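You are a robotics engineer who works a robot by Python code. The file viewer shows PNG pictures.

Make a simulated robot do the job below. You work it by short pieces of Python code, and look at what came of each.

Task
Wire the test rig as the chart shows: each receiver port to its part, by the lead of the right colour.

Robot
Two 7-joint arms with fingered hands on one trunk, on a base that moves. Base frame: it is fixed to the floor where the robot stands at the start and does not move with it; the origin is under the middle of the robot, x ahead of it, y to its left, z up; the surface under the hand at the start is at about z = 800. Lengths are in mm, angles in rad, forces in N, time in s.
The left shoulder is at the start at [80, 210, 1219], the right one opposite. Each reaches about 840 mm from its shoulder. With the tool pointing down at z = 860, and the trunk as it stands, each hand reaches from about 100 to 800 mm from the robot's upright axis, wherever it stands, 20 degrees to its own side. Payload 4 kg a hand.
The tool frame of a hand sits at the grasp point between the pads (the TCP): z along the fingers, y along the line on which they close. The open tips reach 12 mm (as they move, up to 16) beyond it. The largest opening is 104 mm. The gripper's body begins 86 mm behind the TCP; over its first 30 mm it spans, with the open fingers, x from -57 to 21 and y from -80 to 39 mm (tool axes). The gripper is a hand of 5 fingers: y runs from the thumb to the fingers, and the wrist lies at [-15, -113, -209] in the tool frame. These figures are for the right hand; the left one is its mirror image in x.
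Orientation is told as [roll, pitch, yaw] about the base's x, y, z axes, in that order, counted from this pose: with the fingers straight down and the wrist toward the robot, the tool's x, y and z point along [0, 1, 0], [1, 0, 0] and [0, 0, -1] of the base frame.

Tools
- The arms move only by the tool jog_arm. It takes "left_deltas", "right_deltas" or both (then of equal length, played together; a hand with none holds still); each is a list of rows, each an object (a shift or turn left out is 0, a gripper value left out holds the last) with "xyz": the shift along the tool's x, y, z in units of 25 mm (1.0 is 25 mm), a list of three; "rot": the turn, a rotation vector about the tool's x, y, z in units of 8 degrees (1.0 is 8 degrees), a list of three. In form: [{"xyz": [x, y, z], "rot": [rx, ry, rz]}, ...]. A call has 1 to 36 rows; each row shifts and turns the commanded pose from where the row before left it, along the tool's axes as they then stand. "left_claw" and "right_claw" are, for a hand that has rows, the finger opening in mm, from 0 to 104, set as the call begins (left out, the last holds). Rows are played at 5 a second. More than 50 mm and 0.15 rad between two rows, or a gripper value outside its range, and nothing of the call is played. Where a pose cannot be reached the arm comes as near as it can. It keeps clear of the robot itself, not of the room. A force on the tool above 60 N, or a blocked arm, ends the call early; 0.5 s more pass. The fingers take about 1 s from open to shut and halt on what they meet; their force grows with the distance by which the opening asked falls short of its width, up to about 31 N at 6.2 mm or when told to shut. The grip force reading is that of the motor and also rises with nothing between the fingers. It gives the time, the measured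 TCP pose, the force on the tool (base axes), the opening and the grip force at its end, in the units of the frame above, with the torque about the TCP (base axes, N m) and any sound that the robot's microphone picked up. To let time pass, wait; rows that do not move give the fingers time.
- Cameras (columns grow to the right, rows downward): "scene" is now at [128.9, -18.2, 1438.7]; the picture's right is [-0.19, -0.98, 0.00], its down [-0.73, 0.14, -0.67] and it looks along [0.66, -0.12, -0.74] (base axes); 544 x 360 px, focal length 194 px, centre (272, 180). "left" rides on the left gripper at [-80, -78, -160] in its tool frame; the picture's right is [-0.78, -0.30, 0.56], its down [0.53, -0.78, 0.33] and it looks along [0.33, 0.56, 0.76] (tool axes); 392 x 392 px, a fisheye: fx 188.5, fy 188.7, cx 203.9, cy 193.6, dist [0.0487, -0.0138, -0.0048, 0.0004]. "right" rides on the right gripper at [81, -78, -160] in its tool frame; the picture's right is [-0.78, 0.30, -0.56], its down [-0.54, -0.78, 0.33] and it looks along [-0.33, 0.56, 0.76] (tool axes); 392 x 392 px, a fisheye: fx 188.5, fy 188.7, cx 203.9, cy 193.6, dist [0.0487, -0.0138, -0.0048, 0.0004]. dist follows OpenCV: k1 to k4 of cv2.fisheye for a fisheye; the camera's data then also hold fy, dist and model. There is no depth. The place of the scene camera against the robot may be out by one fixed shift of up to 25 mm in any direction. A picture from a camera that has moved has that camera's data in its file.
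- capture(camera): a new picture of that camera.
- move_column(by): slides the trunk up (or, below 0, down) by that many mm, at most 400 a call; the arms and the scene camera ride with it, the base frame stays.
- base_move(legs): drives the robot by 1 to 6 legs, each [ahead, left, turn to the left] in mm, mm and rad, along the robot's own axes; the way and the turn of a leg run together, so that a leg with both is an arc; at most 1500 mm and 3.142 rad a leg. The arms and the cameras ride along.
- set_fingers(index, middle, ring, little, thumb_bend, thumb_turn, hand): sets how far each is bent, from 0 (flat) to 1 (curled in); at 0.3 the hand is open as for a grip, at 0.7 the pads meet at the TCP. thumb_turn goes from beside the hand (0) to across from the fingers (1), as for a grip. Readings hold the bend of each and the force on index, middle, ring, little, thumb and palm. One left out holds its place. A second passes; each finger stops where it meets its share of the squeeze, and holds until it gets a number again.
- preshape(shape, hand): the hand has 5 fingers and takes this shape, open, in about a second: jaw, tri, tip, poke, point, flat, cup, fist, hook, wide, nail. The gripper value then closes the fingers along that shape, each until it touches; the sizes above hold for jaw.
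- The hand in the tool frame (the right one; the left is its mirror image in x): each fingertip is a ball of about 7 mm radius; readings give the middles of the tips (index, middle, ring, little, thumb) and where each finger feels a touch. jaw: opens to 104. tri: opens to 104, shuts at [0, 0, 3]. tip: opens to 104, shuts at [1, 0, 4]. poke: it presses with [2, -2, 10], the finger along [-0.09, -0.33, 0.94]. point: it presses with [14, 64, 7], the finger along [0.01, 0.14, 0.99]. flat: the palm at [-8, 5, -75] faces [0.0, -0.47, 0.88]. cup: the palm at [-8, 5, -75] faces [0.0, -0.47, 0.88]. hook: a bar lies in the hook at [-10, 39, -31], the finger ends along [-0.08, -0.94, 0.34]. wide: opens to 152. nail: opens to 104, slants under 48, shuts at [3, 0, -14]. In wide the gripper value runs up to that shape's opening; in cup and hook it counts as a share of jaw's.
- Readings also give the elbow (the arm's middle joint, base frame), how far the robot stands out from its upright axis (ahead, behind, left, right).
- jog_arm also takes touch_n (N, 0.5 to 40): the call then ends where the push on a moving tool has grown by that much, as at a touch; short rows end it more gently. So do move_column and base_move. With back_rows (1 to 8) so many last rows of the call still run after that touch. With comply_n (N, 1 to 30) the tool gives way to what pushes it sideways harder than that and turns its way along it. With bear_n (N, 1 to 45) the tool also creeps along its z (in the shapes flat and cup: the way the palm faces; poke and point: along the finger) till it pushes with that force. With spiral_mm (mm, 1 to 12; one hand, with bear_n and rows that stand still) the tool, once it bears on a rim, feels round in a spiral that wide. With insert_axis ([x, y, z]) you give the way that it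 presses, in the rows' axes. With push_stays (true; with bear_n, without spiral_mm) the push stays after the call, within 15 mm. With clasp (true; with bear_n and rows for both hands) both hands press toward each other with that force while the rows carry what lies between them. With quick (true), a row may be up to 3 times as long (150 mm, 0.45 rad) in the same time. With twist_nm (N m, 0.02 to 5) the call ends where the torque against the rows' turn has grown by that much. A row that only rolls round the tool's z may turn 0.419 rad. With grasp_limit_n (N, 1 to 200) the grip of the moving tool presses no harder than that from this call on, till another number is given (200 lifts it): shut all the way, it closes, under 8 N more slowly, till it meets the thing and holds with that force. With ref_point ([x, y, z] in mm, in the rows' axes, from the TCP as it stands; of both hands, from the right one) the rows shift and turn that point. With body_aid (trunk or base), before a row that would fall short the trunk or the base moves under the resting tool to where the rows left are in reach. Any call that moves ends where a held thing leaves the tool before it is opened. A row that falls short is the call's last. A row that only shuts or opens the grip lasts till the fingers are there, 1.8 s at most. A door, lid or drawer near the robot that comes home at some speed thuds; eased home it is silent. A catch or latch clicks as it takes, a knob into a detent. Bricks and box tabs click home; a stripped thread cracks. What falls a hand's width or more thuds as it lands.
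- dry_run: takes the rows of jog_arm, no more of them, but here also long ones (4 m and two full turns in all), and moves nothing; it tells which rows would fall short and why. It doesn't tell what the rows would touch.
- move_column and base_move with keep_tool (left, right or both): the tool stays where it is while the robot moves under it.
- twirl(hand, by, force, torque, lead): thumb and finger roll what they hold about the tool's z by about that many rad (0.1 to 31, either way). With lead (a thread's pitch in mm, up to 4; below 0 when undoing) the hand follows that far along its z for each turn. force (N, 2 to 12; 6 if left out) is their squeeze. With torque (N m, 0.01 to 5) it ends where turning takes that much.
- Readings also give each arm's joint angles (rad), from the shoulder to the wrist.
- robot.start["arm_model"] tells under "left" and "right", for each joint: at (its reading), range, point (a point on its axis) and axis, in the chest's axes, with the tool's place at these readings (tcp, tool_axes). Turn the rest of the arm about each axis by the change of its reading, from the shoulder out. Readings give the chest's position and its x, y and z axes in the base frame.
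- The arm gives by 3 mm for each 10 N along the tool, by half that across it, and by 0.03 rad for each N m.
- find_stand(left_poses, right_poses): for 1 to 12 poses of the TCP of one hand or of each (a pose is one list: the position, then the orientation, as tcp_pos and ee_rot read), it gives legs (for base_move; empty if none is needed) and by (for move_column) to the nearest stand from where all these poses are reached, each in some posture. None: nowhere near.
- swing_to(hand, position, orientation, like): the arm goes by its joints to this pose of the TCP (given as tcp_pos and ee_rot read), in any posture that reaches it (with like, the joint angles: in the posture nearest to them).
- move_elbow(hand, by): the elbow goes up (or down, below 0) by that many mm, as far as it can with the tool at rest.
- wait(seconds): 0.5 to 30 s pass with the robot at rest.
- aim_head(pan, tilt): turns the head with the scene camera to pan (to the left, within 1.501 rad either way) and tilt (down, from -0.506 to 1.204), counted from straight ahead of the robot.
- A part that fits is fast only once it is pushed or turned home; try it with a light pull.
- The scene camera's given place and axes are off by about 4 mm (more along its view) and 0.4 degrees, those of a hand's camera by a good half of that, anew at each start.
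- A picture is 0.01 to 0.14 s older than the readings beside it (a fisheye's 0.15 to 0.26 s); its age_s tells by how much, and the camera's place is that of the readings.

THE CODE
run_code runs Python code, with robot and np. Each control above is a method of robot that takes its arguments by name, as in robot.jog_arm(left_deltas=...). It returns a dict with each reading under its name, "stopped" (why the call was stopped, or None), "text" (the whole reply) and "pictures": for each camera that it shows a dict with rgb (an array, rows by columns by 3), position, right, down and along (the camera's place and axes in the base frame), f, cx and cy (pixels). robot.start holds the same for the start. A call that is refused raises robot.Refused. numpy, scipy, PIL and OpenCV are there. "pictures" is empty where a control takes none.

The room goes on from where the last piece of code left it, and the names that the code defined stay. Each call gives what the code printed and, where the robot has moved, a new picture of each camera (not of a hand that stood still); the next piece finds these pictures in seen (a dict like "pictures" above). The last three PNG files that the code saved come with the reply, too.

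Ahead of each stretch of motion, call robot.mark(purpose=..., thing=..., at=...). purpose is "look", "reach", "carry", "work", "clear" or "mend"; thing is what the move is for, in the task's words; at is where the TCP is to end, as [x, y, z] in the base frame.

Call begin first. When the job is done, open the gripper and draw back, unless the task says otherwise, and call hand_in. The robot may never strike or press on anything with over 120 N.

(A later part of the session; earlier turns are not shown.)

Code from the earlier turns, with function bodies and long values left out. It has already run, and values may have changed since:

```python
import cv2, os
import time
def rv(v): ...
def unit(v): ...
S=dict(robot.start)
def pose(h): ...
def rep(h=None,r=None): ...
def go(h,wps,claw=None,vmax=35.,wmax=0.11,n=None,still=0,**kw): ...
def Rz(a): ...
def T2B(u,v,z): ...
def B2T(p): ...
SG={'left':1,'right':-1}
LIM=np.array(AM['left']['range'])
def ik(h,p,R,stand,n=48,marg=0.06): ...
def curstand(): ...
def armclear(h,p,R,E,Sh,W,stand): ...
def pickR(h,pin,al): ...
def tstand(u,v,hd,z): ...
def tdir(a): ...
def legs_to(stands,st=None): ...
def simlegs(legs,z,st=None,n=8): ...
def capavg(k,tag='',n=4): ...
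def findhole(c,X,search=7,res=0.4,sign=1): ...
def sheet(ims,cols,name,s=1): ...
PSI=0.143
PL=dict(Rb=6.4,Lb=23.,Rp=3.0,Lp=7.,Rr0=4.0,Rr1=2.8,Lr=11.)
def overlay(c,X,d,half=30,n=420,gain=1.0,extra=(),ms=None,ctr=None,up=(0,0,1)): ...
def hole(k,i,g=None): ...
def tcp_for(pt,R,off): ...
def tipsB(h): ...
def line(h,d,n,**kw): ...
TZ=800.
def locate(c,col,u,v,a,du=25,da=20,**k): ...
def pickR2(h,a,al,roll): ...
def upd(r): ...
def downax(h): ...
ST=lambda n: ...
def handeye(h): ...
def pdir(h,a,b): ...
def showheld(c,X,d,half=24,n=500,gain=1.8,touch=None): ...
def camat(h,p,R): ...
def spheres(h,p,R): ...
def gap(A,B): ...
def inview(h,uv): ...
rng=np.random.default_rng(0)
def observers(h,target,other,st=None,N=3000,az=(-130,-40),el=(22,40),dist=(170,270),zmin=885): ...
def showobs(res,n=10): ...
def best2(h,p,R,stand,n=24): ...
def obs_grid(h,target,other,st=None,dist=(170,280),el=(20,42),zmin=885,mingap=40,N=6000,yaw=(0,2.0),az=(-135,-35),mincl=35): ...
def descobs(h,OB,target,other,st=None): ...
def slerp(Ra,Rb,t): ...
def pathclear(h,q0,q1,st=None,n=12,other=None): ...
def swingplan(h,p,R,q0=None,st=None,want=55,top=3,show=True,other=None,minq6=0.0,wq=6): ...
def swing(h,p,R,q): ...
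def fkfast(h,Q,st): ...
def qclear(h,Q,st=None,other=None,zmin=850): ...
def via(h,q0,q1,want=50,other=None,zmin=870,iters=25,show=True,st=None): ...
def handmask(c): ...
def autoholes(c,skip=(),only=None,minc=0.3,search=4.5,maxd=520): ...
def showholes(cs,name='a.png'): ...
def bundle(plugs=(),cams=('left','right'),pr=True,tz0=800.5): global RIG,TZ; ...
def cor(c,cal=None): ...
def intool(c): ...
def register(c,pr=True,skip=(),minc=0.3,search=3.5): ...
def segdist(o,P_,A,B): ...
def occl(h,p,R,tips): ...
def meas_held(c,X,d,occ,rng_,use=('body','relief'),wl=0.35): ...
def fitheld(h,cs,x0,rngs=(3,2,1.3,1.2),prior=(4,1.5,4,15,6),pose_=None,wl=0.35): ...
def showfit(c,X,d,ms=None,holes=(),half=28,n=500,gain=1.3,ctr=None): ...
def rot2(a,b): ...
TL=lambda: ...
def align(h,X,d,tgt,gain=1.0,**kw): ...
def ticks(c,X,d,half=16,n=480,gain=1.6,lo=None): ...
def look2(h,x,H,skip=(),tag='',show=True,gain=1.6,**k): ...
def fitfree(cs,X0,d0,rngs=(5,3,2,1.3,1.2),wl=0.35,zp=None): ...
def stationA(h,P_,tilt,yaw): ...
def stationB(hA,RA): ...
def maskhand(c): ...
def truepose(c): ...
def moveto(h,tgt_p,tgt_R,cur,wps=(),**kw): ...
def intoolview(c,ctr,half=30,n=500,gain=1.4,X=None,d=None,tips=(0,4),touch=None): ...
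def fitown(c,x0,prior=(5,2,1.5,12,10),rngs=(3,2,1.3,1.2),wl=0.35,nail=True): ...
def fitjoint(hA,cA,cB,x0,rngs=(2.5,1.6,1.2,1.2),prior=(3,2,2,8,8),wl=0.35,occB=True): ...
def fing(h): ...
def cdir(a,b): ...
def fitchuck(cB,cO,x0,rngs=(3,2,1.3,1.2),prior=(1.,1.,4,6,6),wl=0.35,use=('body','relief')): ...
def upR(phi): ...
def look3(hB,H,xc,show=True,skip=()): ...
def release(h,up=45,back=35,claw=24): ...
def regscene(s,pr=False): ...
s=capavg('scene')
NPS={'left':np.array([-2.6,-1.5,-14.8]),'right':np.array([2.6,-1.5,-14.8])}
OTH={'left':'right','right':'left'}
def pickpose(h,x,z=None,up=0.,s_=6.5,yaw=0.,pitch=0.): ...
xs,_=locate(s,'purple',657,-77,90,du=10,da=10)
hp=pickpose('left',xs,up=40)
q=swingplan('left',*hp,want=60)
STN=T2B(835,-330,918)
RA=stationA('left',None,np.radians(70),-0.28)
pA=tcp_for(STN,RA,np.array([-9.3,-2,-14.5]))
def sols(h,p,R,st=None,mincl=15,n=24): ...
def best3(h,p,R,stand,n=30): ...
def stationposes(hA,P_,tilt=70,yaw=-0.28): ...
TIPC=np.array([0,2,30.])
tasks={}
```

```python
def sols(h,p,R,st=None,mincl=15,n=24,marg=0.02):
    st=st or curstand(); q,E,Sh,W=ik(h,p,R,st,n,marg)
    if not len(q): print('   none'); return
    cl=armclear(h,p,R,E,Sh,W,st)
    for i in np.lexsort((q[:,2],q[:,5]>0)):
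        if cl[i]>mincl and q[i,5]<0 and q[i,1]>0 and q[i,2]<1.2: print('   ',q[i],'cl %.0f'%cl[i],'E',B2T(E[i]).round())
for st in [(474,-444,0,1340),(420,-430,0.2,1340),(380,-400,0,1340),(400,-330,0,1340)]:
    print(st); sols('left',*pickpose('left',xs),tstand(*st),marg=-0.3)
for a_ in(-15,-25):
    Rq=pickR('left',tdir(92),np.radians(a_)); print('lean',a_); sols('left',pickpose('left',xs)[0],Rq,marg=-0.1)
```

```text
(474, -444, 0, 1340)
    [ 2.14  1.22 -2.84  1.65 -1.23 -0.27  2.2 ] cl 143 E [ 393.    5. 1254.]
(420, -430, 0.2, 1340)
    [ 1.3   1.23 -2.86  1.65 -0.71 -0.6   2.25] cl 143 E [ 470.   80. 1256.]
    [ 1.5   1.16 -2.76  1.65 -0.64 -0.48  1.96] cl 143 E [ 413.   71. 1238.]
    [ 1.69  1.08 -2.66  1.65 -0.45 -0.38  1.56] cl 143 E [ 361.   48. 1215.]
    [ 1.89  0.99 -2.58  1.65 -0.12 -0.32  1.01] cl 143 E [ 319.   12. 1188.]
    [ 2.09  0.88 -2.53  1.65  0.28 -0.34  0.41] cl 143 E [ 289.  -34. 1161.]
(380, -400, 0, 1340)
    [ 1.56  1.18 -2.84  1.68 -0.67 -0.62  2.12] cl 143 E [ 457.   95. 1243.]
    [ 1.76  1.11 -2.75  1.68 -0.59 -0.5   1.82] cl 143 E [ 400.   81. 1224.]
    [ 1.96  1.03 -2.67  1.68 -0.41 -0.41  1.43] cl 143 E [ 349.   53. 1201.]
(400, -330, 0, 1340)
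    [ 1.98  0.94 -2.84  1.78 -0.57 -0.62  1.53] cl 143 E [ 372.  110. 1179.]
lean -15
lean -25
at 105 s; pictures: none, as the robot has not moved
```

```python
def best3(h,p,R,stand,n=30,q2=0.1):
    q,E,Sh,W=ik(h,p,R,stand,n,0.08)
    if not len(q): return -999
    ok=(q[:,2]>-2.45)&(q[:,2]<1.0)&(q[:,5]<-0.15)&(q[:,1]>q2)
    if not ok.any(): return -998
    return armclear(h,p,R,E[ok],Sh,W,stand).max()
tasks['rS8']=('right',[(tcp_for(hole('S',8),upR(f),TIPC),upR(f)) for f in(30,60,90)])
keys=['purN','Al','Br','rS8','blaL','blaR','grnL','whiL','Ar','Bl','lS7' ]
tasks['lS7']=('left',[(tcp_for(hole('S',7),upR(-f),TIPC),upR(-f)) for f in(30,60,90)])
print(' '*22,' '.join('%5s'%k for k in keys))
for st in [(u,v,hd,z) for u,v,hd in((330,-444,0),(330,-500,0),(400,-520,0),(474,-560,0),(440,-540,0.2),(400,-500,0.3),(474,-444,0.6),(474,-520,0.4)) for z in(1290,1340)]:
    o=[max(best3(tasks[k][0],p,R,tstand(*st)) for p,R in tasks[k][1]) for k in keys]
    print('%-22s'%str(st),' '.join('%5s'%('%d'%x if x>-900 else '-') for x in o))
```

```text
purN    Al    Br   rS8  blaL  blaR  grnL  whiL    Ar    Bl   lS7
(330, -444, 0, 1290)       -    50   109   100    79    67    70     -    55   109    94
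(330, -444, 0, 1340)       -    50   110   100    79    61    55     -    55   104    93
(330, -500, 0, 1290)       -    50   107   110    79    79    64     -    55   100    96
(330, -500, 0, 1340)       -    50   107   109    79    69    68     -    55   104    98
(400, -520, 0, 1290)       -    50    84   140    79    79    79    79    55   119   120
(400, -520, 0, 1340)       -    50    99   140    79    79    79    79    55   113   135
(474, -560, 0, 1290)       -    50   132   140    79    79    79    79    55   123   114
(474, -560, 0, 1340)       -    50   132   140    79    79    79    79    55    98   140
(440, -540, 0.2, 1290)     -    50   132   136    79    79    79    79    55   113   111
(440, -540, 0.2, 1340)     -    50   132   140    79    79    79     -    55   116   123
(400, -500, 0.3, 1290)   143    50   129   128    79    79    76     -    55   103    98
(400, -500, 0.3, 1340)   143    50   132   140    79    79    68     -    55   105    98
(474, -444, 0.6, 1290)   143    50   129     -    79     -    76    79     -   107    99
(474, -444, 0.6, 1340)   143    50   130     -    79     -    66     -     -   107    91
(474, -520, 0.4, 1290)   143    50   121   124    79    79    79    79     -   115   115
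(474, -520, 0.4, 1340)   143    50   132   140    79    79    79     -     -   118   123
at 105 s; pictures: none, as the robot has not moved
```

```python
keys=list(tasks)
print(' '*22,' '.join('%5s'%k for k in keys))
for st in [(430,-510,0.3,1340),(440,-510,0.33,1340),(430,-500,0.33,1310),(450,-510,0.35,1310)]:
    o=[max(best3(tasks[k][0],p,R,tstand(*st)) for p,R in tasks[k][1]) for k in keys]
    print('%-22s'%str(st),' '.join('%5s'%('%d'%x if x>-900 else '-') for x in o))
ST3=tstand(430,-510,0.3,1340); sols('left',*pickpose('left',xs),ST3,n=48); sols('left',*hp,ST3,n=48)
lg=legs_to([ST3]); print(lg,simlegs(lg,1340,n=6)[0].round())
q=swingplan('left',*hp,st=ST3,want=60)
```

```text
purN  whiL  blaL greyL  grnL  whiR  blaR greyR  grnR  oraF    Al    Br    Ar    Bl   lP4   lP9   lS3   lS6   lS9   rP4   rP9   rS3   rS6   rS9   rS8   lS7
(430, -510, 0.3, 1340)   143     -    79     -    79    79    79    91    93    77    50   132    55   115   121   104   140   111    93   139   134   116   140   152   140   116
(440, -510, 0.33, 1340)   143     -    79     -    79    79    79    91    93    77    50   132    55   115   122   104   140   112    92   139   137   121   140   152   140   116
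(430, -500, 0.33, 1310)   143     -    79    60    79    79    79    91    93    77    50   132     -   111   121   100   140   109    90   139   131   129   135   144   136   110
(450, -510, 0.35, 1310)   143    79    79    72    79    79    79    91    93    77    50   132     -   115   123   115   140   114    97   139   134   129   139   139   138   118
    [ 1.61  1.12 -2.5   1.48  0.01 -0.13  1.09] cl 143 E [ 341.  -29. 1223.]
    [ 1.69  1.06 -2.44  1.48  0.52 -0.15  0.48] cl 143 E [ 323.  -45. 1207.]
    [ 1.76  1.   -2.39  1.48  0.8  -0.21  0.09] cl 143 E [ 308.  -63. 1191.]
    [ 1.84  0.94 -2.33  1.48  0.94 -0.28 -0.15] cl 143 E [ 297.  -83. 1174.]
    [ 1.58  1.26 -2.52  1.62 -0.06 -0.17  1.27] cl 160 E [ 345.  -13. 1263.]
    [ 1.66  1.2  -2.46  1.62  0.36 -0.19  0.75] cl 160 E [ 324.  -27. 1246.]
    [ 1.74  1.14 -2.4   1.62  0.66 -0.24  0.35] cl 160 E [ 307.  -43. 1228.]
    [ 1.81  1.07 -2.34  1.62  0.83 -0.3   0.09] cl 160 E [ 292.  -62. 1209.]
[[-53.277133830992184, -58.86603624246231, 0.29799999999999993]] [[23. 23. 23. 23. 23. 27.]
 [ 9.  9.  9.  9. 10. 14.]]
q [ 1.69  1.18 -2.44  1.62  0.5  -0.2   0.57] E [ 317.  -33. 1239.] cl [109. 116. 122. 129. 137. 141. 136. 131. 125. 117. 109. 101.]
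q [-0.11 -0.2   0.8   1.62  0.69 -1.12 -1.06] E [ 375. -314. 1049.] cl [ 94. 103. 106.  84.  65.  49.  39.  37.  44.  56.  55.  57.]
q [-0.33 -0.26  0.94  1.62  0.74 -1.07 -0.99] E [ 356. -299. 1053.] cl [ 92. 101.  97.  72.  51.  35.  28.  29.  38.  57.  60.  66.]
tcp path [[697.0, -192.0, 854.0], [671.0, -151.0, 814.0], [656.0, -105.0, 797.0], [652.0, -68.0, 799.0], [657.0, -54.0, 814.0], [658.0, -69.0, 834.0]] low [852. 832. 816. 798. 786. 781. 781. 785. 793. 803. 814. 824.] gap []
at 105 s; pictures: none, as the robot has not moved
```

```python
ST3=tstand(448,-508,0.34,1340); lg=legs_to([ST3])
robot.mark(purpose='reach',thing='the free plug of the purple lead',at=list(pickpose('left',xs)[0]))
upd(robot.base_move(legs=lg,keep_tool='right')); rep(); print(B2T(np.r_[curstand()[:2],0]),curstand()[2]-PSI,B2T(S['right_elbow']),B2T(S['left_elbow']),B2T(pose('left')[0]))
def floorz(X):
    """lowest safe height for hand parts at these places"""
    T_=B2T(X); du=np.maximum(0,np.abs(T_[...,0]-820)-115); dv=np.maximum(0,np.abs(T_[...,1]+350)-355); d_=np.hypot(du,dv)
    return 815+np.clip(1-d_/25,0,1)*FLOOR
FLOOR=45.
def lowmargin(h,Q,st=None):
    p,R,pts=fkfast(h,Q,st or curstand()); c0,r0=spheres(h,np.zeros(3),np.eye(3))
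    if S[h+'_shape']=='nail': c0=c0.copy(); c0[6:8,2]=-15
    X=p[:,None]+np.einsum('nij,kj->nki',R,c0); return (X[...,2]-r0-floorz(X)).min(1)
def pathcost(h,Q,want,other,lowwant=15,st=None):
    cl,p,lo=qclear(h,Q,st,other); lm=lowmargin(h,Q,st); n=len(Q); k=np.arange(n)*12./(n-1)
    wv=np.minimum(want,np.minimum(cl[0]+5*k,cl[-1]+5*k[::-1])); zl=np.minimum(lowwant,np.minimum(lm[0]+3*k,lm[-1]+3*k[::-1]))
    return np.maximum(0,wv-cl).max(),np.maximum(0,zl-lm).max(),np.linalg.norm(np.diff(p,axis=0),axis=1).sum(),cl,lm,p
def plan(h,p,R,q0=None,want=50,other='auto',minq6=0.15,lowwant=15,wq=8,st=None,show=True,endwant=70):
    st=st or curstand(); q0=np.array(S[h+'_joint angles'] if q0 is None else q0)
    if other=='auto': other=(OTH[h],*pose(OTH[h]))
    Q,E,Sh,W=ik(h,p,R,st,72,0.1); ok=Q[:,1]>0.1; Q,E=Q[ok],E[ok]
    if not len(Q): print('no posture'); return None
    cl=armclear(h,p,R,E,Sh,W,st); dq=np.linalg.norm(Q-q0,axis=1)
    pre=np.minimum(cl,endwant)-wq*dq-25*(np.abs(Q[:,5])<minq6)-15*(Q[:,5]>0); out=[]; t=np.linspace(0,1,15)[:,None]
    for i in np.argsort(-pre)[:12]:
        a,b,L_,c_,lm,pp_=pathcost(h,q0+(Q[i]-q0)*t,want,other,lowwant,st); out.append((pre[i]-1.0*a-1.0*b-0.03*L_,a,b,Q[i],E[i],c_,lm,pp_,pre[i]))
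    out.sort(key=lambda o:-o[0]); o=out[0]
    if o[1]<10 and o[2]<4:
        if show: print('direct q',o[3],'E',B2T(o[4]).round(),'cl',o[5][::2].round(),'low',o[6][::2].round(),B2T(o[7])[2:-1:3].round().tolist())
        return [(p,R,o[3])]
    o=max(out,key=lambda o:o[8]+0.3*(o[0]-o[8])); q1=o[3]; t=np.linspace(0,1,8)[1:,None]
    def cost(qm):
        Q_=np.vstack([q0[None],q0+(qm-q0)*t,qm+(q1-qm)*t]); a,b,L_,c_,lm,pp_=pathcost(h,Q_,want,other,lowwant,st)
        return 3*a+5*b+0.15*L_+12*(np.linalg.norm(qm-q0)+np.linalg.norm(q1-qm)),c_,lm,pp_
    mu=(q0+q1)/2; sd=np.full(7,0.3); bq=mu; bc=cost(mu)[0]
    for it in range(22):
        C=np.clip(mu+sd*rng.standard_normal((28,7)),LIM[:,0]+.1,LIM[:,1]-.1); cs=np.array([cost(c_)[0] for c_ in C]); i=np.argsort(cs)[:6]
        mu=C[i].mean(0); sd=0.6*sd+0.45*C[i].std(0)+0.003
        if cs[i[0]]<bc: bc=cs[i[0]]; bq=C[i[0]]
    _,c_,lm,pp_=cost(bq); pm,Rm,_=fkfast(h,bq[None],st)
    if show: print('via',bq,'q',q1,'E',B2T(o[4]).round(),'cl',c_[::2].round(),'low',lm[::2].round(),B2T(pp_)[1::3].round().tolist())
    return [(pm[0],Rm[0],bq),(p,R,q1)]
def run(h,pl):
    for p,R,q in pl:
        r=swing(h,p,R,q)
        if r['stopped']: print('STOPPED',r['stopped']); break
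    print(h,'at',B2T(pose(h)[0]).round(1),'elbow',B2T(S[h+'_elbow']).round(),'dq %.2f'%np.abs(np.array(S[h+'_joint angles'])-q).max(),[l for l in S['text'].split('\n') if l.startswith('heard')])
    return r
for up in(45,70): pl=plan('left',*pickpose('left',xs,up=up))
```

```text
left p [748.5 -96.4 910.5] rpy [-1.221, 0.0, 0.198] F [0.3, -0.5, -0.4] T [0.0, -0.01, 0.0] w 25.9 gf 0.0 ff [0.0, 0.1, 0.0, 0.1, 0.0, 0.0] elb [377.0, -82.4, 1098.0] q [1.658, 0.609, -1.792, 1.112, 2.103, -1.265, -0.661]
right p [ 827.1 -271.7  887.7] rpy [0.0, 0.001, 1.928] F [0.0, -0.2, 0.2] T [0.0, 0.01, -0.03] w 25.5 gf 0.0 ff [0.0, 0.0, 0.1, 0.0, 0.0, 0.0] elb [971.3, -612.1, 1260.0] q [0.492, 1.257, -2.231, 1.63, 1.269, -0.332, -0.173]
stopped None clock 108.3 chest [515.7, -440.2, 1340.9] base [511.5, -440.9, 0.478]
[ 443.45 -509.3     0.  ] 0.33499999999999996 [ 874.15 -744.28 1260.  ] [ 361.41 -135.29 1098.  ] [ 727.12 -202.09  910.5 ]
direct q [-0.06  1.14  2.4   1.65 -0.43 -1.35 -2.49] E [ 722. -222. 1230.] cl [107. 180. 163. 140. 115.  96.  92.  74.] low [ 17. 111. 272. 388. 403. 336. 169.   7.] [[788.0, -57.0, 976.0], [818.0, 146.0, 1160.0], [709.0, 276.0, 1259.0], [615.0, 253.0, 1080.0]]
via [ 1.77  0.9  -2.    1.63  1.55 -0.88 -0.37] q [ 1.74  1.21 -2.38  1.73  0.72 -0.28  0.32] E [ 299.  -42. 1247.] cl [107. 130. 141. 119. 105. 102.  99.  97.] low [17. 20. 28. 42. 30. 20. 17. 32.] [[722.0, -198.0, 907.0], [708.0, -178.0, 898.0], [699.0, -158.0, 905.0], [676.0, -102.0, 867.0], [662.0, -70.0, 862.0]]
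at 108 s; pictures: scene, left
```

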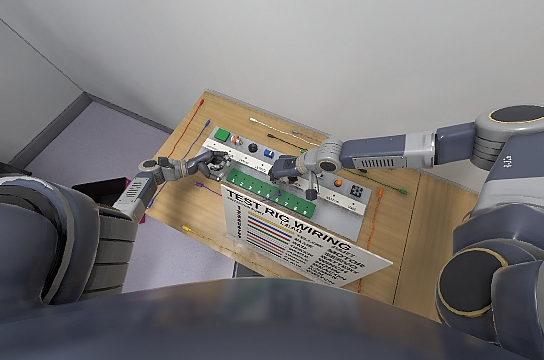

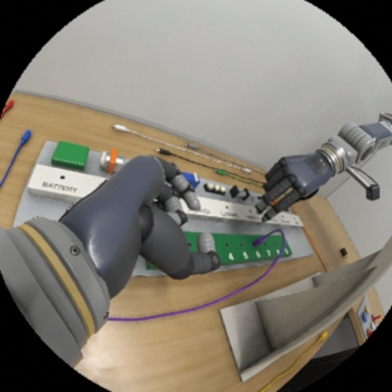

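```python
import inspect
def plan(h,p,R,q0=None,want=50,other='auto',minq6=0.15,lowwant=15,wq=8,st=None,show=True,endwant=70,q3max=1.2):
    st=st or curstand(); q0=np.array(S[h+'_joint angles'] if q0 is None else q0)
    if other=='auto': other=(OTH[h],*pose(OTH[h]))
    Q,E,Sh,W=ik(h,p,R,st,72,0.1); ok=(Q[:,1]>0.1)&(Q[:,2]<q3max); Q,E=Q[ok],E[ok]
    if not len(Q): print('no posture'); return None
    cl=armclear(h,p,R,E,Sh,W,st); dq=np.linalg.norm(Q-q0,axis=1)
    pre=np.minimum(cl,endwant)-wq*dq-25*(np.abs(Q[:,5])<minq6)-15*(Q[:,5]>0); out=[]; t=np.linspace(0,1,15)[:,None]
    D0=np.linalg.norm(p-fkfast(h,q0[None],st)[0][0])
    for i in np.argsort(-pre)[:12]:
        a,b,L_,c_,lm,pp_=pathcost(h,q0+(Q[i]-q0)*t,want,other,lowwant,st); out.append((pre[i]-1.0*a-1.5*b-0.12*L_,a,b,Q[i],E[i],c_,lm,pp_,pre[i],L_))
    out.sort(key=lambda o:-o[0]); o=out[0]
    if o[1]<10 and o[2]<4 and o[9]<1.5*D0+80:
        if show: print('direct q',o[3],'E',B2T(o[4]).round(),'cl',o[5][::2].round(),'low',o[6][::2].round(),B2T(o[7])[2:-1:3].round().tolist())
        return [(p,R,o[3])]
    o=max(out,key=lambda o:o[8]+0.3*(o[0]-o[8])); q1=o[3]; t=np.linspace(0,1,8)[1:,None]
    def cost(qm):
        Q_=np.vstack([q0[None],q0+(qm-q0)*t,qm+(q1-qm)*t]); a,b,L_,c_,lm,pp_=pathcost(h,Q_,want,other,lowwant,st)
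        return 3*a+5*b+0.15*L_+12*(np.linalg.norm(qm-q0)+np.linalg.norm(q1-qm)),c_,lm,pp_
    mu=(q0+q1)/2; sd=np.full(7,0.3); bq=mu; bc=cost(mu)[0]
    for it in range(22):
        C=np.clip(mu+sd*rng.standard_normal((28,7)),LIM[:,0]+.1,LIM[:,1]-.1); cs=np.array([cost(c_)[0] for c_ in C]); i=np.argsort(cs)[:6]
        mu=C[i].mean(0); sd=0.6*sd+0.45*C[i].std(0)+0.003
        if cs[i[0]]<bc: bc=cs[i[0]]; bq=C[i[0]]
    _,c_,lm,pp_=cost(bq); pm,Rm,_=fkfast(h,bq[None],st)
    if show: print('via',bq,'q',q1,'E',B2T(o[4]).round(),'cl',c_[::2].round(),'low',lm[::2].round(),B2T(pp_)[1::3].round().tolist())
    PLANINFO.update(cl=c_,low=lm)
    return [(pm[0],Rm[0],bq),(p,R,q1)]
PLANINFO={}
def safe(h,pl,mincl=15,minlow=-8,other='auto',q0=None):
    q=np.array(S[h+'_joint angles']) if q0 is None else q0; t=np.linspace(0,1,10)[1:,None]; Q=[q[None]]
    for _,_,q1 in pl: Q.append(q+(q1-q)*t); q=q1
    Q=np.vstack(Q); cl,p,lo=qclear(h,Q,None,(OTH[h],*pose(OTH[h])) if other=='auto' else other); lm=lowmargin(h,Q)
    assert cl.min()>min(mincl,cl[0]-3,cl[-1]-3) and lm.min()>min(minlow,lm[0]-4,lm[-1]-4),('unsafe',cl.round(),lm.round())
    return pl
def hoverlook(h,col,x,z=None,du=12,da=15,show=True,wl=0.35):
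    global TZ
    time.sleep(0.3); c=capavg(h,'hover '+col); tz=TZ
    if z is not None: TZ=z
    try: x,ms=locate(c,col,*x,du=du,da=da,mask=maskhand(c),wl=wl)
    finally: z_=TZ; TZ=tz
    if show: sheet([overlay(c,T2B(x[0],x[1],z_+PL['Rb']),tdir(x[2]),40,480,1.3,ms=ms)],1,'a.png')
    return x,c
pl=plan('left',*pickpose('left',xs,up=60)); run('left',safe('left',pl))
xk,ch=hoverlook('left','purple',xs)
```

```text
via [ 1.65  1.02 -2.    1.75  1.36 -0.91 -0.16] q [ 1.73  1.19 -2.39  1.69  0.68 -0.26  0.34] E [ 303.  -42. 1242.] cl [107. 134. 128.  99.  85.  90.  94.  96.] low [17. 23. 36. 49. 43. 26. 19. 22.] [[718.0, -200.0, 907.0], [698.0, -179.0, 901.0], [689.0, -158.0, 918.0], [680.0, -103.0, 878.0], [665.0, -71.0, 858.0]]
left at [657.4 -69.5 853.1] elbow [ 302.  -45. 1243.] dq 0.03 []
purple search [656.02 -78.58  94.86] 0.97 fit [655.78 -79.32  93.61] 0.20
at 112 s; pictures: scene, left, a.png
```

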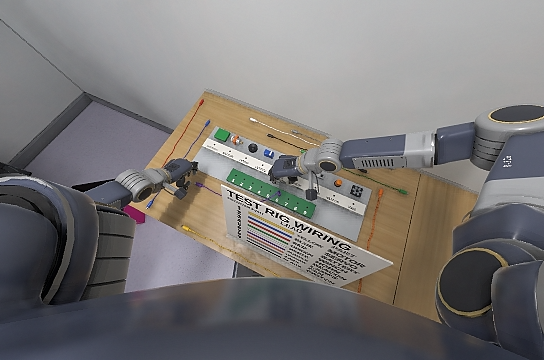

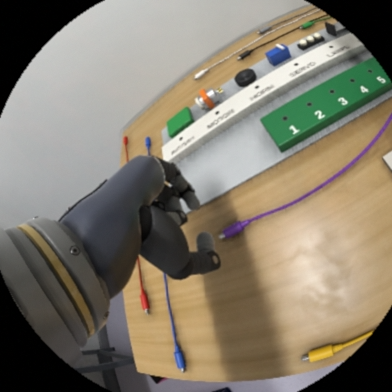

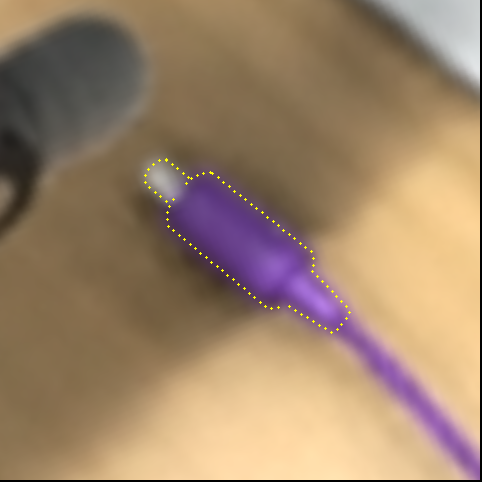

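```python
def grab(h,x,c,z=None,lift=32,yaw=0.,pitch=0.,s_=6.5,limit=7,show=True,wl=0.35,liftv=(0,0)):
    moveto(h,*pickpose(h,x,z,up=2.5,yaw=yaw,pitch=pitch,s_=s_),truepose(c),vmax=18)
    upd(robot.jog_arm(**{h+'_deltas':ST(6)},bear_n=3,insert_axis=downax(h))); print('down',B2T(tipsB(h))[[0,4]].ravel(),S[h+'_finger forces'],S.get(h+'_mean force'))
    upd(robot.jog_arm(**{h+'_deltas':ST(5),h+'_claw':0},grasp_limit_n=limit,bear_n=3,insert_axis=downax(h))); 
    ff=S[h+'_finger forces']; print('shut',ff,S[h+'_grip_width'])
    assert S[h+'_grip_width']>4,'nothing held'
    r=line(h,T2B(liftv[0],liftv[1],lift),int(lift/8)); fing(h); assert not r['stopped'],r['stopped']
    time.sleep(0.3); c2=capavg(h,'held'); xa=fitown(c2,np.r_[NPS[h]-[SG[h]*s_,0,-0.5],0,0],wl=wl)
    if show: sheet([intoolview(c2,NPS[h]-[SG[h]*5,0,0],X=xa[:3],d=pdir(h,*xa[3:]),n=420)],1,'a.png')
    return xa
robot.mark(purpose='reach',thing='the free plug of the purple lead',at=list(pickpose('left',xk)[0]))
xa=grab('left',xk,ch,lift=56); rep('left')
STN=T2B(835,-330,922)
(pA,RA),(pB,RB)=stationposes('left',STN)
def prepose(hB,pB,RB): return pB+SG[hB]*50*RB[:,0]-16*RB[:,2]-8*RB[:,1],RB
plB=plan('right',*prepose('right',pB,RB)); plA=plan('left',pA,RA,other=('right',*prepose('right',pB,RB)),want=40)
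```

```text
down [675.59 -71.75 805.89 633.89 -74.54 807.09] [3.3, 0.0, 0.0, 0.0, 0.0, 0.0] [0.14, 0.43, 1.34]
shut [8.4, 0.0, 0.1, 0.0, 5.8, 0.0] 7.6
left tips [-3.3, 8.9, -14.0]  [-3.6, -13.3, -14.5] touch [[-4.1, 5.7, -14.0], None, None, None, [-3.2, -6.8, -13.5]] ff [5.8, 0.0, 0.0, 0.0, 5.9, 0.0] w 6.8 gf 7.0 F [-0.1, 0.1, 0.4]
own [ -9.68  -2.7  -14.26  -0.1    0.  ] sd [0.6 0.6 1.1 4.3 2.5] rms 0.10
left p [659.2  23.4 848.2] rpy [0.002, 0.003, 0.203] F [-0.1, 0.1, 0.4] T [-0.01, 0.02, 0.02] w 6.8 gf 7.0 ff [5.8, 0.0, 0.0, 0.0, 5.9, 0.0] elb [308.2, 1.0, 1242.0] q [1.73, 1.19, -2.412, 1.681, 0.702, -0.23, 0.304]
stopped None clock 118.3 chest [516.4, -439.0, 1341.6] base [511.5, -440.7, 0.478]
TEXT: ["left joints allow a turn about the tool's z of: [0.175, -0.175]"]
direct q [ 0.87  0.93 -1.96  1.64  0.77 -0.31  0.12] E [ 789. -823. 1169.] cl [ 79.  81.  85.  90.  96. 103. 111. 117.] low [20. 24. 29. 36. 43. 51. 59. 68.] [[787.0, -379.0, 895.0], [803.0, -369.0, 905.0], [824.0, -362.0, 917.0], [850.0, -358.0, 930.0]]
via [ 1.5   1.07 -2.02  1.78  1.11 -0.84 -0.06] q [ 0.65  0.46 -0.98  0.86  1.79 -1.32 -0.57] E [ 504. -173. 1068.] cl [ 98.  90.  81.  71.  93. 141.  79.  31.] low [25. 17. 24. 43. 57. 60. 48. 15.] [[668.0, -72.0, 857.0], [699.0, -99.0, 881.0], [716.0, -144.0, 912.0], [817.0, -196.0, 918.0], [843.0, -304.0, 914.0]]
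at 118 s; pictures: scene, left, a.png
```

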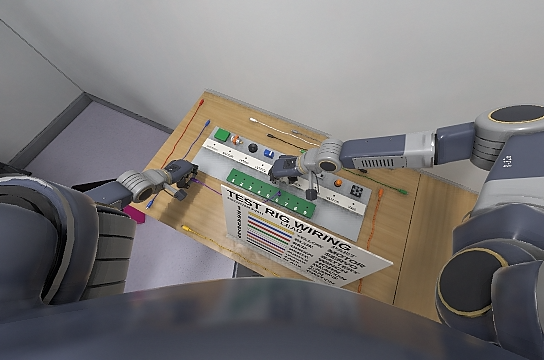

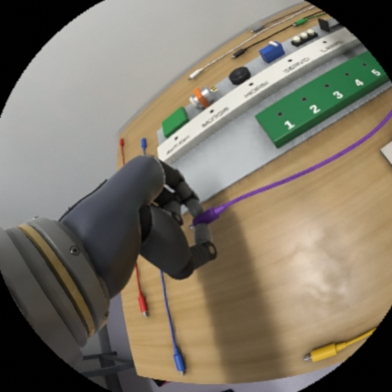

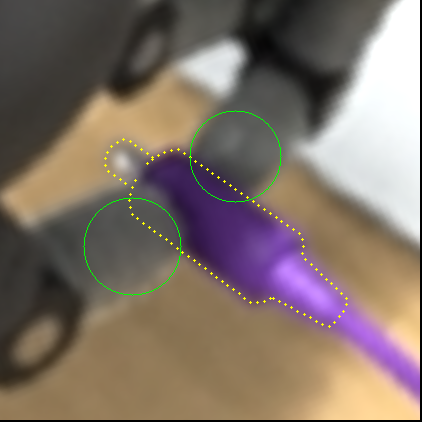

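```python
def tostation(hA,STN,xa,tilt=70,yaw=-0.28,first='B',far=0.,want=40):
    hB=OTH[hA]; (pA,RA),(pB,RB)=stationposes(hA,STN,tilt,yaw); pre=prepose(hB,pB,RB); pre=(pre[0]+far*unit(pre[0]-pB),RB)
    def doB(): robot.mark(purpose='reach',thing='the plug in the other hand',at=list(pB)); run(hB,safe(hB,plan(hB,*pre,want=want)))
    def doA(): robot.mark(purpose='carry',thing='the plug, to the other hand',at=list(pA)); run(hA,safe(hA,plan(hA,pA,RA,want=want)))
    for f in((doB,doA) if first=='B' else (doA,doB)): f()
    fing(hA); return stationlook(hA,xa)
def stationlook(hA,xa,wl=0.35,show=True):
    hB=OTH[hA]; time.sleep(0.3); cA=capavg(hA,'st'); cB=capavg(hB,'st'); nA=register(cA,pr=False); nB=register(cB,pr=False)
    xa=fitown(cA,xa,prior=(2,1.5,1.5,12,8),wl=wl); xa,X,d,ms=fitjoint(hA,cA,cB,xa,wl=wl); cur=truepose(cB); print('holes',nA,nB,'in B',cur[1].T@(X-cur[0]),cur[1].T@d)
    if show: sheet([showfit(c_,X,d,ms,n=480,half=50,ctr=X-12*d) for c_ in(cA,cB)],2,'a.png')
    return dict(xa=xa,X=X,d=d,cur=cur,hA=hA,cA=cA,cB=cB)
st_=tostation('left',T2B(835,-305,922),xa)
```

```text
direct q [ 0.78  0.9  -1.9   1.6   0.71 -0.34  0.19] E [ 796. -801. 1161.] cl [ 79.  81.  84.  89.  95. 102. 111. 112.] low [20. 25. 30. 37. 44. 52. 60. 68.] [[786.0, -375.0, 896.0], [802.0, -358.0, 906.0], [823.0, -345.0, 918.0], [849.0, -337.0, 931.0]]
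right at [ 879.  -337.3  943.3] elbow [ 795. -805. 1158.] dq 0.03 []
via [ 1.54  1.03 -1.88  1.74  1.19 -0.86 -0.29] q [ 0.66  0.51 -0.98  0.8   1.82 -1.36 -0.61] E [ 509. -161. 1074.] cl [ 97.  98.  99.  97. 120. 147.  83.  31.] low [24. 16. 38. 66. 79. 72. 51. 15.] [[672.0, -66.0, 860.0], [713.0, -75.0, 894.0], [741.0, -108.0, 937.0], [823.0, -163.0, 928.0], [843.0, -276.0, 915.0]]
left at [ 834.1 -315.6  908.9] elbow [ 505. -174. 1066.] dq 0.07 []
left tips [-3.3, 8.9, -14.0]  [-2.0, -12.9, -15.9] touch [[-2.9, 5.7, -13.9], None, None, None, [-3.4, -6.7, -13.4]] ff [5.4, 0.0, 0.0, 0.1, 5.3, 0.0] w 7.6 gf 6.8 F [0.0, 0.5, 0.3]
own [ -9.35  -2.51 -13.96  -3.09   1.02] sd [0.5 0.6 1.  4.9 2.7] rms 0.11
joint [ -9.24  -2.21 -13.56  -1.37   2.14] sd [0.2 0.1 0.1 1.  0.7] rms 0.18
holes 8 7 in B [48.92  7.25 25.27] [-0.04  0.02  1.  ]
at 124 s; pictures: scene, right, left, a.png
```

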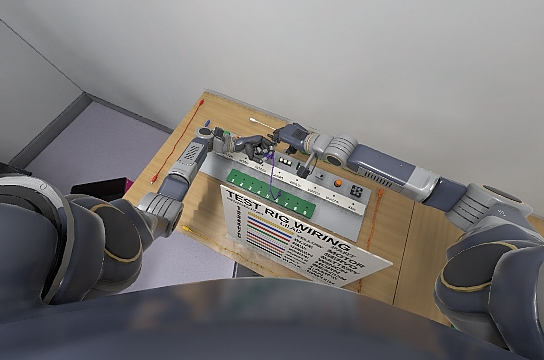

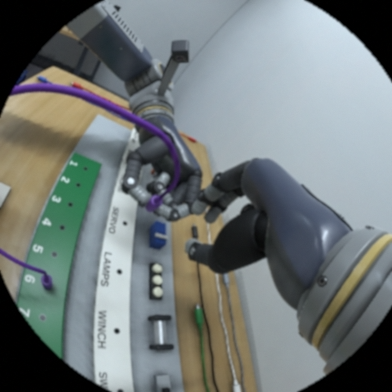

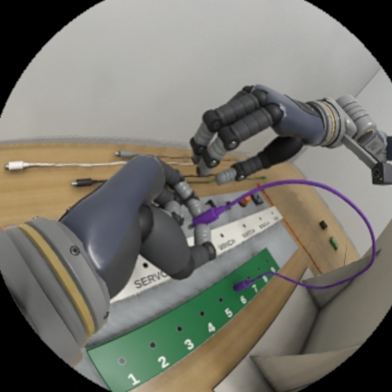

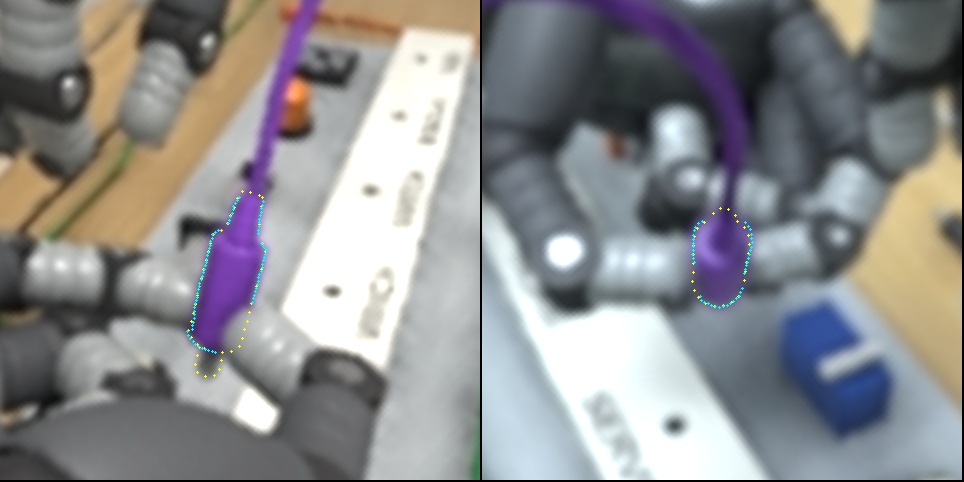

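```python
def approach(st_,show=True,wl=0.35):
    hA=st_['hA']; hB=OTH[hA]; X,d,cur=st_['X'],st_['d'],st_['cur']; m=SG[hB]
    RB2=rot2(cur[1][:,2],d)@cur[1]; pB=tcp_for(X-7*d,RB2,np.array([0.1*m,1.8,3.5]))
    robot.mark(purpose='reach',thing='the plug in the other hand',at=list(pB))
    r=moveto(hB,pB,RB2,cur,wps=[(pB+m*12*RB2[:,0]-11*d,RB2),(pB-6*d,RB2)],vmax=12,still=1); assert not r['stopped'],r['stopped']
    time.sleep(0.3); cA=capavg(hA); cB=capavg(hB); register(cA,pr=False); register(cB,pr=False)
    xa,X,d,ms=fitjoint(hA,cA,cB,st_['xa'],prior=(1,1,1,5,5),wl=wl); cur=truepose(cB); inB=cur[1].T@(X-cur[0]); dB=cur[1].T@d
    print('in B',inB,dB,'ffA',S[hA+'_finger forces'],'ffB',S[hB+'_finger forces'],'elbow',B2T(S[hB+'_elbow']).round())
    if show: sheet([showfit(c_,X,d,ms,n=400,half=35,ctr=X-5*d) for c_ in(cA,cB)],2,'a.png')
    st_.update(inB=inB,dB=dB); return st_
def take(st_,limit=12,wl=0.35,back=60,show=True):
    hA=st_['hA']; hB=OTH[hA]; err=st_['inB']-7*st_['dB']-[0,1.8,3.5]; print('err',err)
    assert np.abs(err).max()<4.5 and st_['dB'][2]>0.97
    row=[{'xyz':[float(k) for k in np.clip(err,-3,3)*0.7/25]}]
    r=upd(robot.jog_arm(**{hB+'_deltas':row+ST(4),hB+'_claw':0},grasp_limit_n=limit)); fing(hB)
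    ff=S[hB+'_finger forces']; assert min(ff[0],ff[1],ff[4])>2,'not three fingers'
    p,R=pose(hA); robot.mark(purpose='clear',thing='the plug',at=list(p-back*R[:,2]))
    upd(robot.jog_arm(**{hA+'_deltas':ST(2),hA+'_claw':24}))
    p,R=pose(hA); m=SG[hA]; go(hA,[(p+R@[10*m,0,-25],R),(p+R@[14*m,-8,-back],R)],vmax=20); fing(hB)
    time.sleep(0.3); cB=capavg(hB); cA=capavg(hA); register(cA,pr=False); register(cB,pr=False)
    xc,X,d,ms=fitchuck(cB,cA,[0,2.2,10.3,0,0],wl=wl,prior=(1,1,3,4,4))
    if show: sheet([showfit(c_,X,d,ms,n=400,half=30,gain=1.6,ctr=X+2*d) for c_ in(cA,cB)],2,'b.png')
    return xc
st_=approach(st_); xc=take(st_)
H8=hole('S',8); tipc=xc[:3]+TL()*cdir(*xc[3:])
for phi in(60,80,100): print(phi); pl=plan('right',tcp_for(H8+[0,0,12],upR(phi),tipc),upR(phi))
```

```text
joint [ -8.77  -2.48 -13.12  -2.21   4.  ] sd [0.2 0.2 0.1 0.8 0.8] rms 0.29
in B [-0.2   0.8  10.92] [-0.03  0.01  1.  ] ffA [5.4, 0.0, 0.1, 0.0, 5.4, 0.1] ffB [0.0, 0.0, 0.1, 0.1, 0.0, 0.1] elbow [ 734. -785. 1098.]
err [ 0.02 -1.1   0.43]
right tips [8.7, 7.8, 3.7] [-9.7, 9.0, 4.3] [-0.2, -11.0, 3.3] touch [[5.2, 6.1, 4.0], [-6.4, 5.8, 5.9], None, None, [0.3, -4.1, 3.5]] ff [3.6, 6.1, 0.1, 0.0, 7.9, 0.0] w 3.7 gf 9.8 F [-0.11, -0.16, 0.5]
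right tips [9.2, 7.9, 3.0] [-9.7, 9.0, 4.3] [-0.5, -9.3, 3.8] touch [[4.3, 6.2, 4.5], [-5.0, 5.2, 4.6], None, None, [-0.3, -3.8, 3.3]] ff [6.6, 9.6, 0.0, 0.0, 11.0, 0.0] w 4.6 gf 12.2 F [0.1, 0.2, -0.1]
chuck [-0.18  0.61 10.27  0.87 -1.75] sd [0.2 0.2 0.2 1.4 1.4] rms 0.27 tip in tool [ 0.13 -0.   30.26]
60
direct q [ 1.44  1.11 -2.4   1.83  0.6  -0.39  0.27] E [ 700. -933. 1221.] cl [48. 64. 85. 92. 96. 99. 98. 91.] low [56. 50. 42. 33. 24. 14.  5. -2.] [[841.0, -342.0, 927.0], [855.0, -392.0, 913.0], [859.0, -450.0, 898.0], [853.0, -513.0, 882.0]]
80
direct q [ 1.33  1.18 -2.34  1.73  1.43 -0.38 -0.7 ] E [ 728. -926. 1238.] cl [ 48.  64.  85. 101. 107. 110. 110. 107.] low [56. 46. 35. 25. 16.  8.  2. -2.] [[836.0, -342.0, 922.0], [844.0, -393.0, 905.0], [847.0, -450.0, 889.0], [844.0, -513.0, 876.0]]
100
via [ 1.09  0.78 -1.98  1.79  0.88 -0.72 -0.59] q [ 1.41  0.96 -2.09  1.62  1.54 -0.87 -1.26] E [ 693. -911. 1177.] cl [ 48.  65.  76.  87.  98. 109. 119. 129.] low [56. 50. 47. 45. 33. 16.  4. -2.] [[833.0, -328.0, 929.0], [837.0, -376.0, 920.0], [829.0, -424.0, 916.0], [838.0, -494.0, 886.0], [836.0, -559.0, 870.0]]
at 131 s; pictures: scene, right, left, a.png, b.png
```

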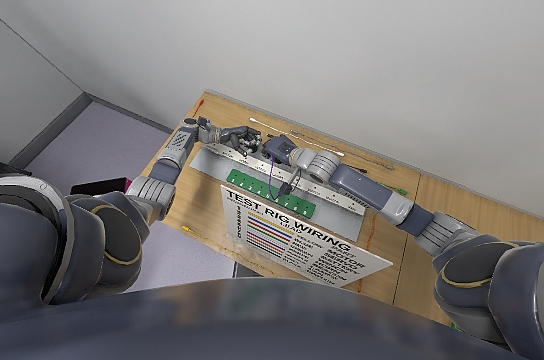

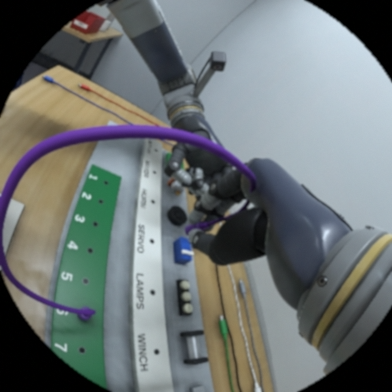

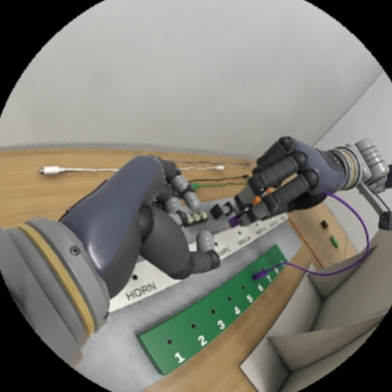

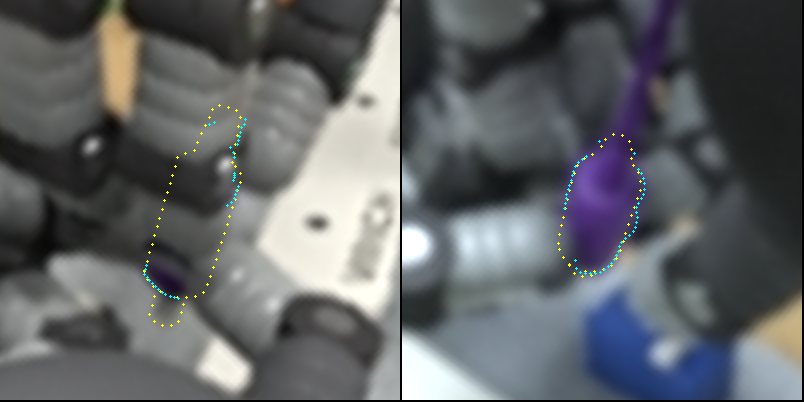

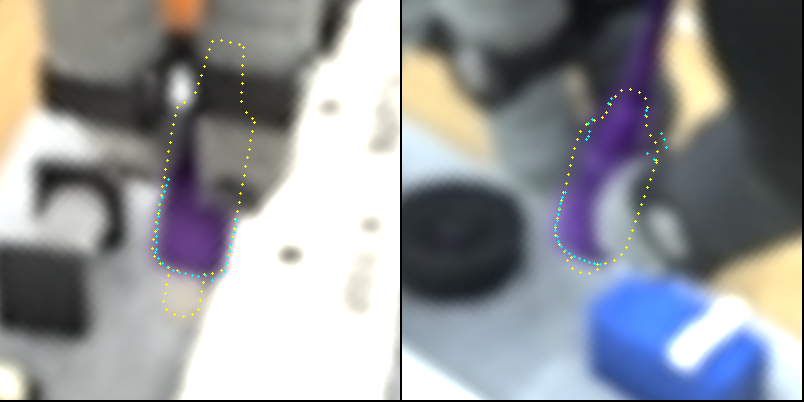

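```python
def handmask(c):
    w=abs(c['tips'][0][1]-c['tips'][4][1]) if 'tips' in c else 100
    if w>60: poly=[(0,215),(60,212),(95,175),(135,150),(165,153),(212,195),(228,235),(240,285),(225,297),(140,255),(115,300),(110,392),(0,392)]
    elif c['tips'][0][2]<-8: poly=[(0,215),(60,212),(95,175),(135,150),(165,153),(204,195),(216,230),(226,268),(190,285),(140,260),(115,300),(110,392),(0,392)]
    else: poly=[(0,215),(60,212),(95,175),(135,150),(165,153),(212,200),(219,225),(219,252),(185,272),(140,258),(115,300),(110,392),(0,392)]
    if c['cam']=='right': poly=[(404-x,y+2) for x,y in poly]
    M=np.zeros((392,392),np.uint8); cv2.fillPoly(M,[np.array(poly,np.int32)],1); return M>0
def tosocket(hB,key,phi,xc,up=10,want=45):
    tipc=xc[:3]+TL()*cdir(*xc[3:]); R=upR(phi); H=hole(*key)
    robot.mark(purpose='carry',thing='the plug to '+NAMES[key],at=list(tcp_for(H,R,tipc)))
    run(hB,safe(hB,plan(hB,tcp_for(H+[0,0,up],R,tipc),R,want=want))); fing(hB)
    return aim(hB,key,xc)
def aim(hB,key,xc,other=False,wl=0.35,show=True):
    H=hole(*key); time.sleep(0.3); cB=capavg(hB,'aim'); register(cB,skip=[key]); cO=None
    if other: cO=capavg(OTH[hB],'aim'); register(cO,skip=[key],pr=False)
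    x_,X,d,ms=fitchuck(cB,cO,xc,prior=(0.7,0.7,1,3,3) if not other else (1,1,2,4,4),rngs=(1.8,1.2,1.2),wl=wl)
    p,R=truepose(cB); t0=p+R@(xc[:3]+TL()*cdir(*xc[3:])); t1=X+d*TL()
    f=findhole(cor(cB),H,2.5); off=B2T(f[1]-H) if f else None
    print('tip-hole: kept',B2T(t0-H),'refit',B2T(t1-H),'axis',B2T(d),'hole seen off',off,'%.2f'%f[2] if f else '')
    if show: sheet([showfit(c_,X,d,ms,[H],n=440,half=32,gain=1.6,ctr=X+12*d) for c_ in(cB,cO) if c_ is not None],2,'a.png')
    return dict(h=hB,key=key,err=(t0+t1)/2-H,xc=x_,d=d,c=cB)
NAMES={('P',i):'receiver port %d'%i for i in range(1,10)}; NAMES.update({('S',i+1):'the %s socket'%n for i,n in enumerate('battery motor horn servo lamps winch switch beacon fan'.split())})
am=tosocket('right',('S',8),75,xc)
```

```text
direct q [ 1.3   1.21 -2.4   1.75  1.22 -0.27 -0.39] E [ 741. -924. 1250.] cl [ 48.  63.  84.  96. 101. 105. 105. 103.] low [56. 47. 38. 27. 17.  8.  1. -4.] [[834.0, -339.0, 924.0], [840.0, -387.0, 908.0], [844.0, -444.0, 891.0], [842.0, -509.0, 876.0]]
right at [ 832.3 -581.4  865.1] elbow [ 737. -928. 1250.] dq 0.05 []
right tips [7.8, 7.8, 4.2] [-8.9, 7.5, 4.4] [0.0, -9.6, 3.2] touch [[3.8, 5.6, 3.9], [-5.7, 5.6, 4.8], None, None, [0.3, -3.5, 2.8]] ff [4.1, 7.5, 0.1, 0.1, 7.6, 0.0] w 3.9 gf 8.8 F [0.5, -1.6, 0.4]
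right holes ['S5', 'S7', 'S9', 'P7', 'P8', 'P9'] err [0.14 0.12 0.13 0.06 0.05 0.02] shift [-1.5 -1.6 -0. ] [ 2.6 -0.1  2.8]
chuck [-0.77  0.28 10.26 -1.23 -2.32] sd [0.4 0.5 0.8 1.8 1.6] rms 0.36 tip in tool [-1.2  -0.53 30.24]
tip-hole: kept [-1.66  0.99  9.41] refit [-0.53  0.13  9.43] axis [ 0.01 -0.04 -1.  ] hole seen off [ 1.84  1.12 -0.  ] 0.83
at 133 s; pictures: scene, right, a.png
```

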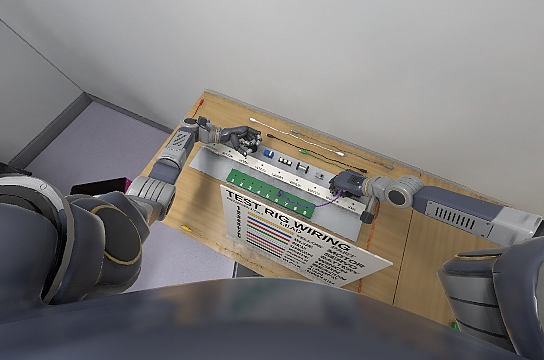

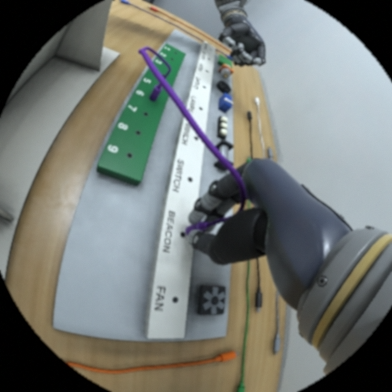

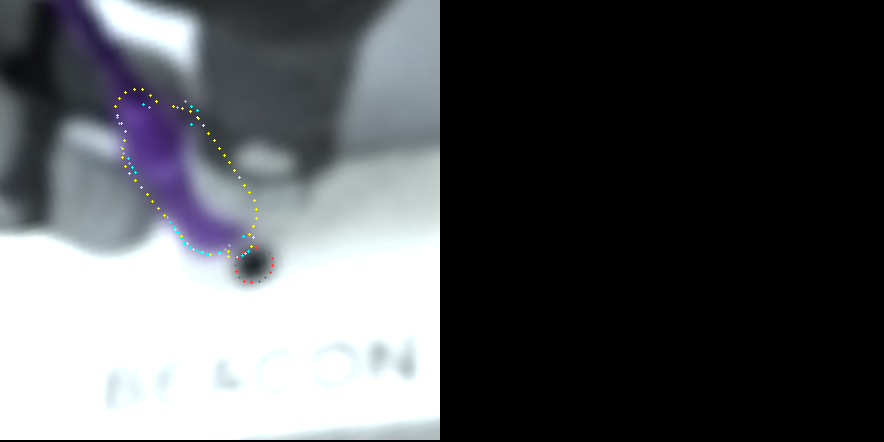

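```python
def depth(hB,key,xc,show=False):
    H=hole(*key); time.sleep(0.25); cB=capavg(hB,'depth',n=2); n_=register(cB,skip=[key],pr=False); p,R=truepose(cB)
    t=B2T(p+R@(xc[:3]+TL()*cdir(*xc[3:]))-H); print('tip-hole',t,'holes',n_,'F',S.get(hB+'_mean force',S[hB+'_ft_force']),'ff',S[hB+'_finger forces'],heard(),'|',S['stopped']); return t,cB
def heard(): return [l for l in S['text'].split('\n') if l.startswith('heard')]
def enter(am):
    h,key=am['h'],am['key']; robot.mark(purpose='work',thing='the plug into '+NAMES[key],at=list(pose(h)[0]-am['err']-[0,0,8]))
    dl=-am['err']+[0,0,2.5]; line(h,dl,max(2,int(np.linalg.norm(dl)/4)))
    line(h,[0,0,-9],6,touch_n=5)
    return depth(h,key,am['xc'])[0]
def seat(am,force=14,rows=11):
    h,key=am['h'],am['key']; upd(robot.jog_arm(**{h+'_deltas':ST(rows)},bear_n=force,insert_axis=downax(h))); ok=bool(heard())
    t,_=depth(h,key,am['xc']); return ok,t
t=enter(am)
if t[2]<-1.5: ok,t=seat(am)
```

```text
tip-hole [1.47 1.58 0.02] holes 6 F [-0.1, -1.3, -0.8] ff [4.8, 9.6, 0.0, 0.0, 10.9, 0.0] [] | stopped in row 4 (right hand): the force on the tool changed by as much as was asked; the commanded pose now lies on the row's line, as far along as the tool got
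at 136 s; pictures: scene, right
```

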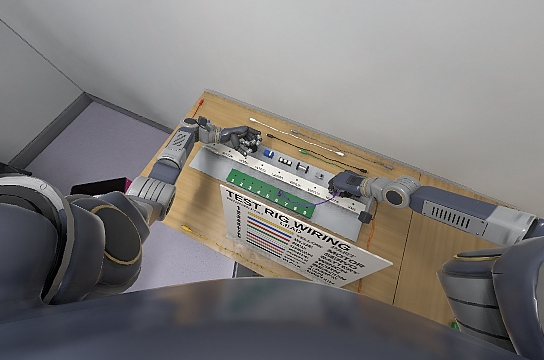

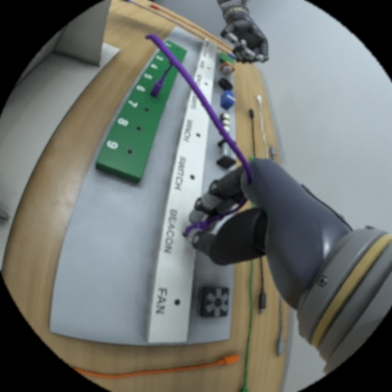

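```python
line('right',T2B(-1.2,-1.2,0.8),1)
r=upd(robot.jog_arm(right_deltas=ST(4),bear_n=14,spiral_mm=3,insert_axis=downax('right'))); rep('right'); fing('right')
t,cB=depth('right',('S',8),am['xc'])
```

```text
right p [ 909.5 -458.2  845.7] rpy [-0.003, -0.032, 1.446] F [0.5, -0.3, 3.5] T [0.05, -0.02, -0.03] w 3.7 gf 12.4 ff [9.3, 12.1, 0.0, 0.0, 9.8, 0.1] elb [875.0, -802.5, 1250.4] q [1.274, 1.21, -2.48, 1.698, 1.281, -0.145, -0.442]
stopped stopped in row 4 (right hand): it sank and bears again, or is held from two sides; the commanded pose is now the measured one clock 149.1 chest [517.2, -441.2, 1341.0] base [511.5, -440.7, 0.478]
TEXT: ["right joints allow a turn about the tool's z of: [0.524, 0.0]", 'the right tool went since the first touch: [1.7, -2.3, -6.4]', 'heard: snap', 'stopped in row 4 (right hand): it sank and bears again, or is held from two sides; the commanded pose is now the measured one']
right tips [8.6, 8.8, 3.6] [-9.2, 5.8, 4.4] [0.4, -9.5, 1.9] touch [[5.3, 7.1, 4.2], [-4.8, 4.9, 4.6], None, None, [0.2, -4.0, 2.6]] ff [9.3, 12.1, 0.0, 0.0, 9.8, 0.1] w 3.7 gf 12.4 F [1.3, -0.5, 6.06]
tip-hole [ 1.82 -0.68 -9.23] holes 7 F [1.3, -0.5, 6.06] ff [9.3, 12.1, 0.0, 0.0, 9.8, 0.1] ['heard: snap'] | stopped in row 4 (right hand): it sank and bears again, or is held from two sides; the commanded pose is now the measured one
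at 149 s; pictures: scene, right
```

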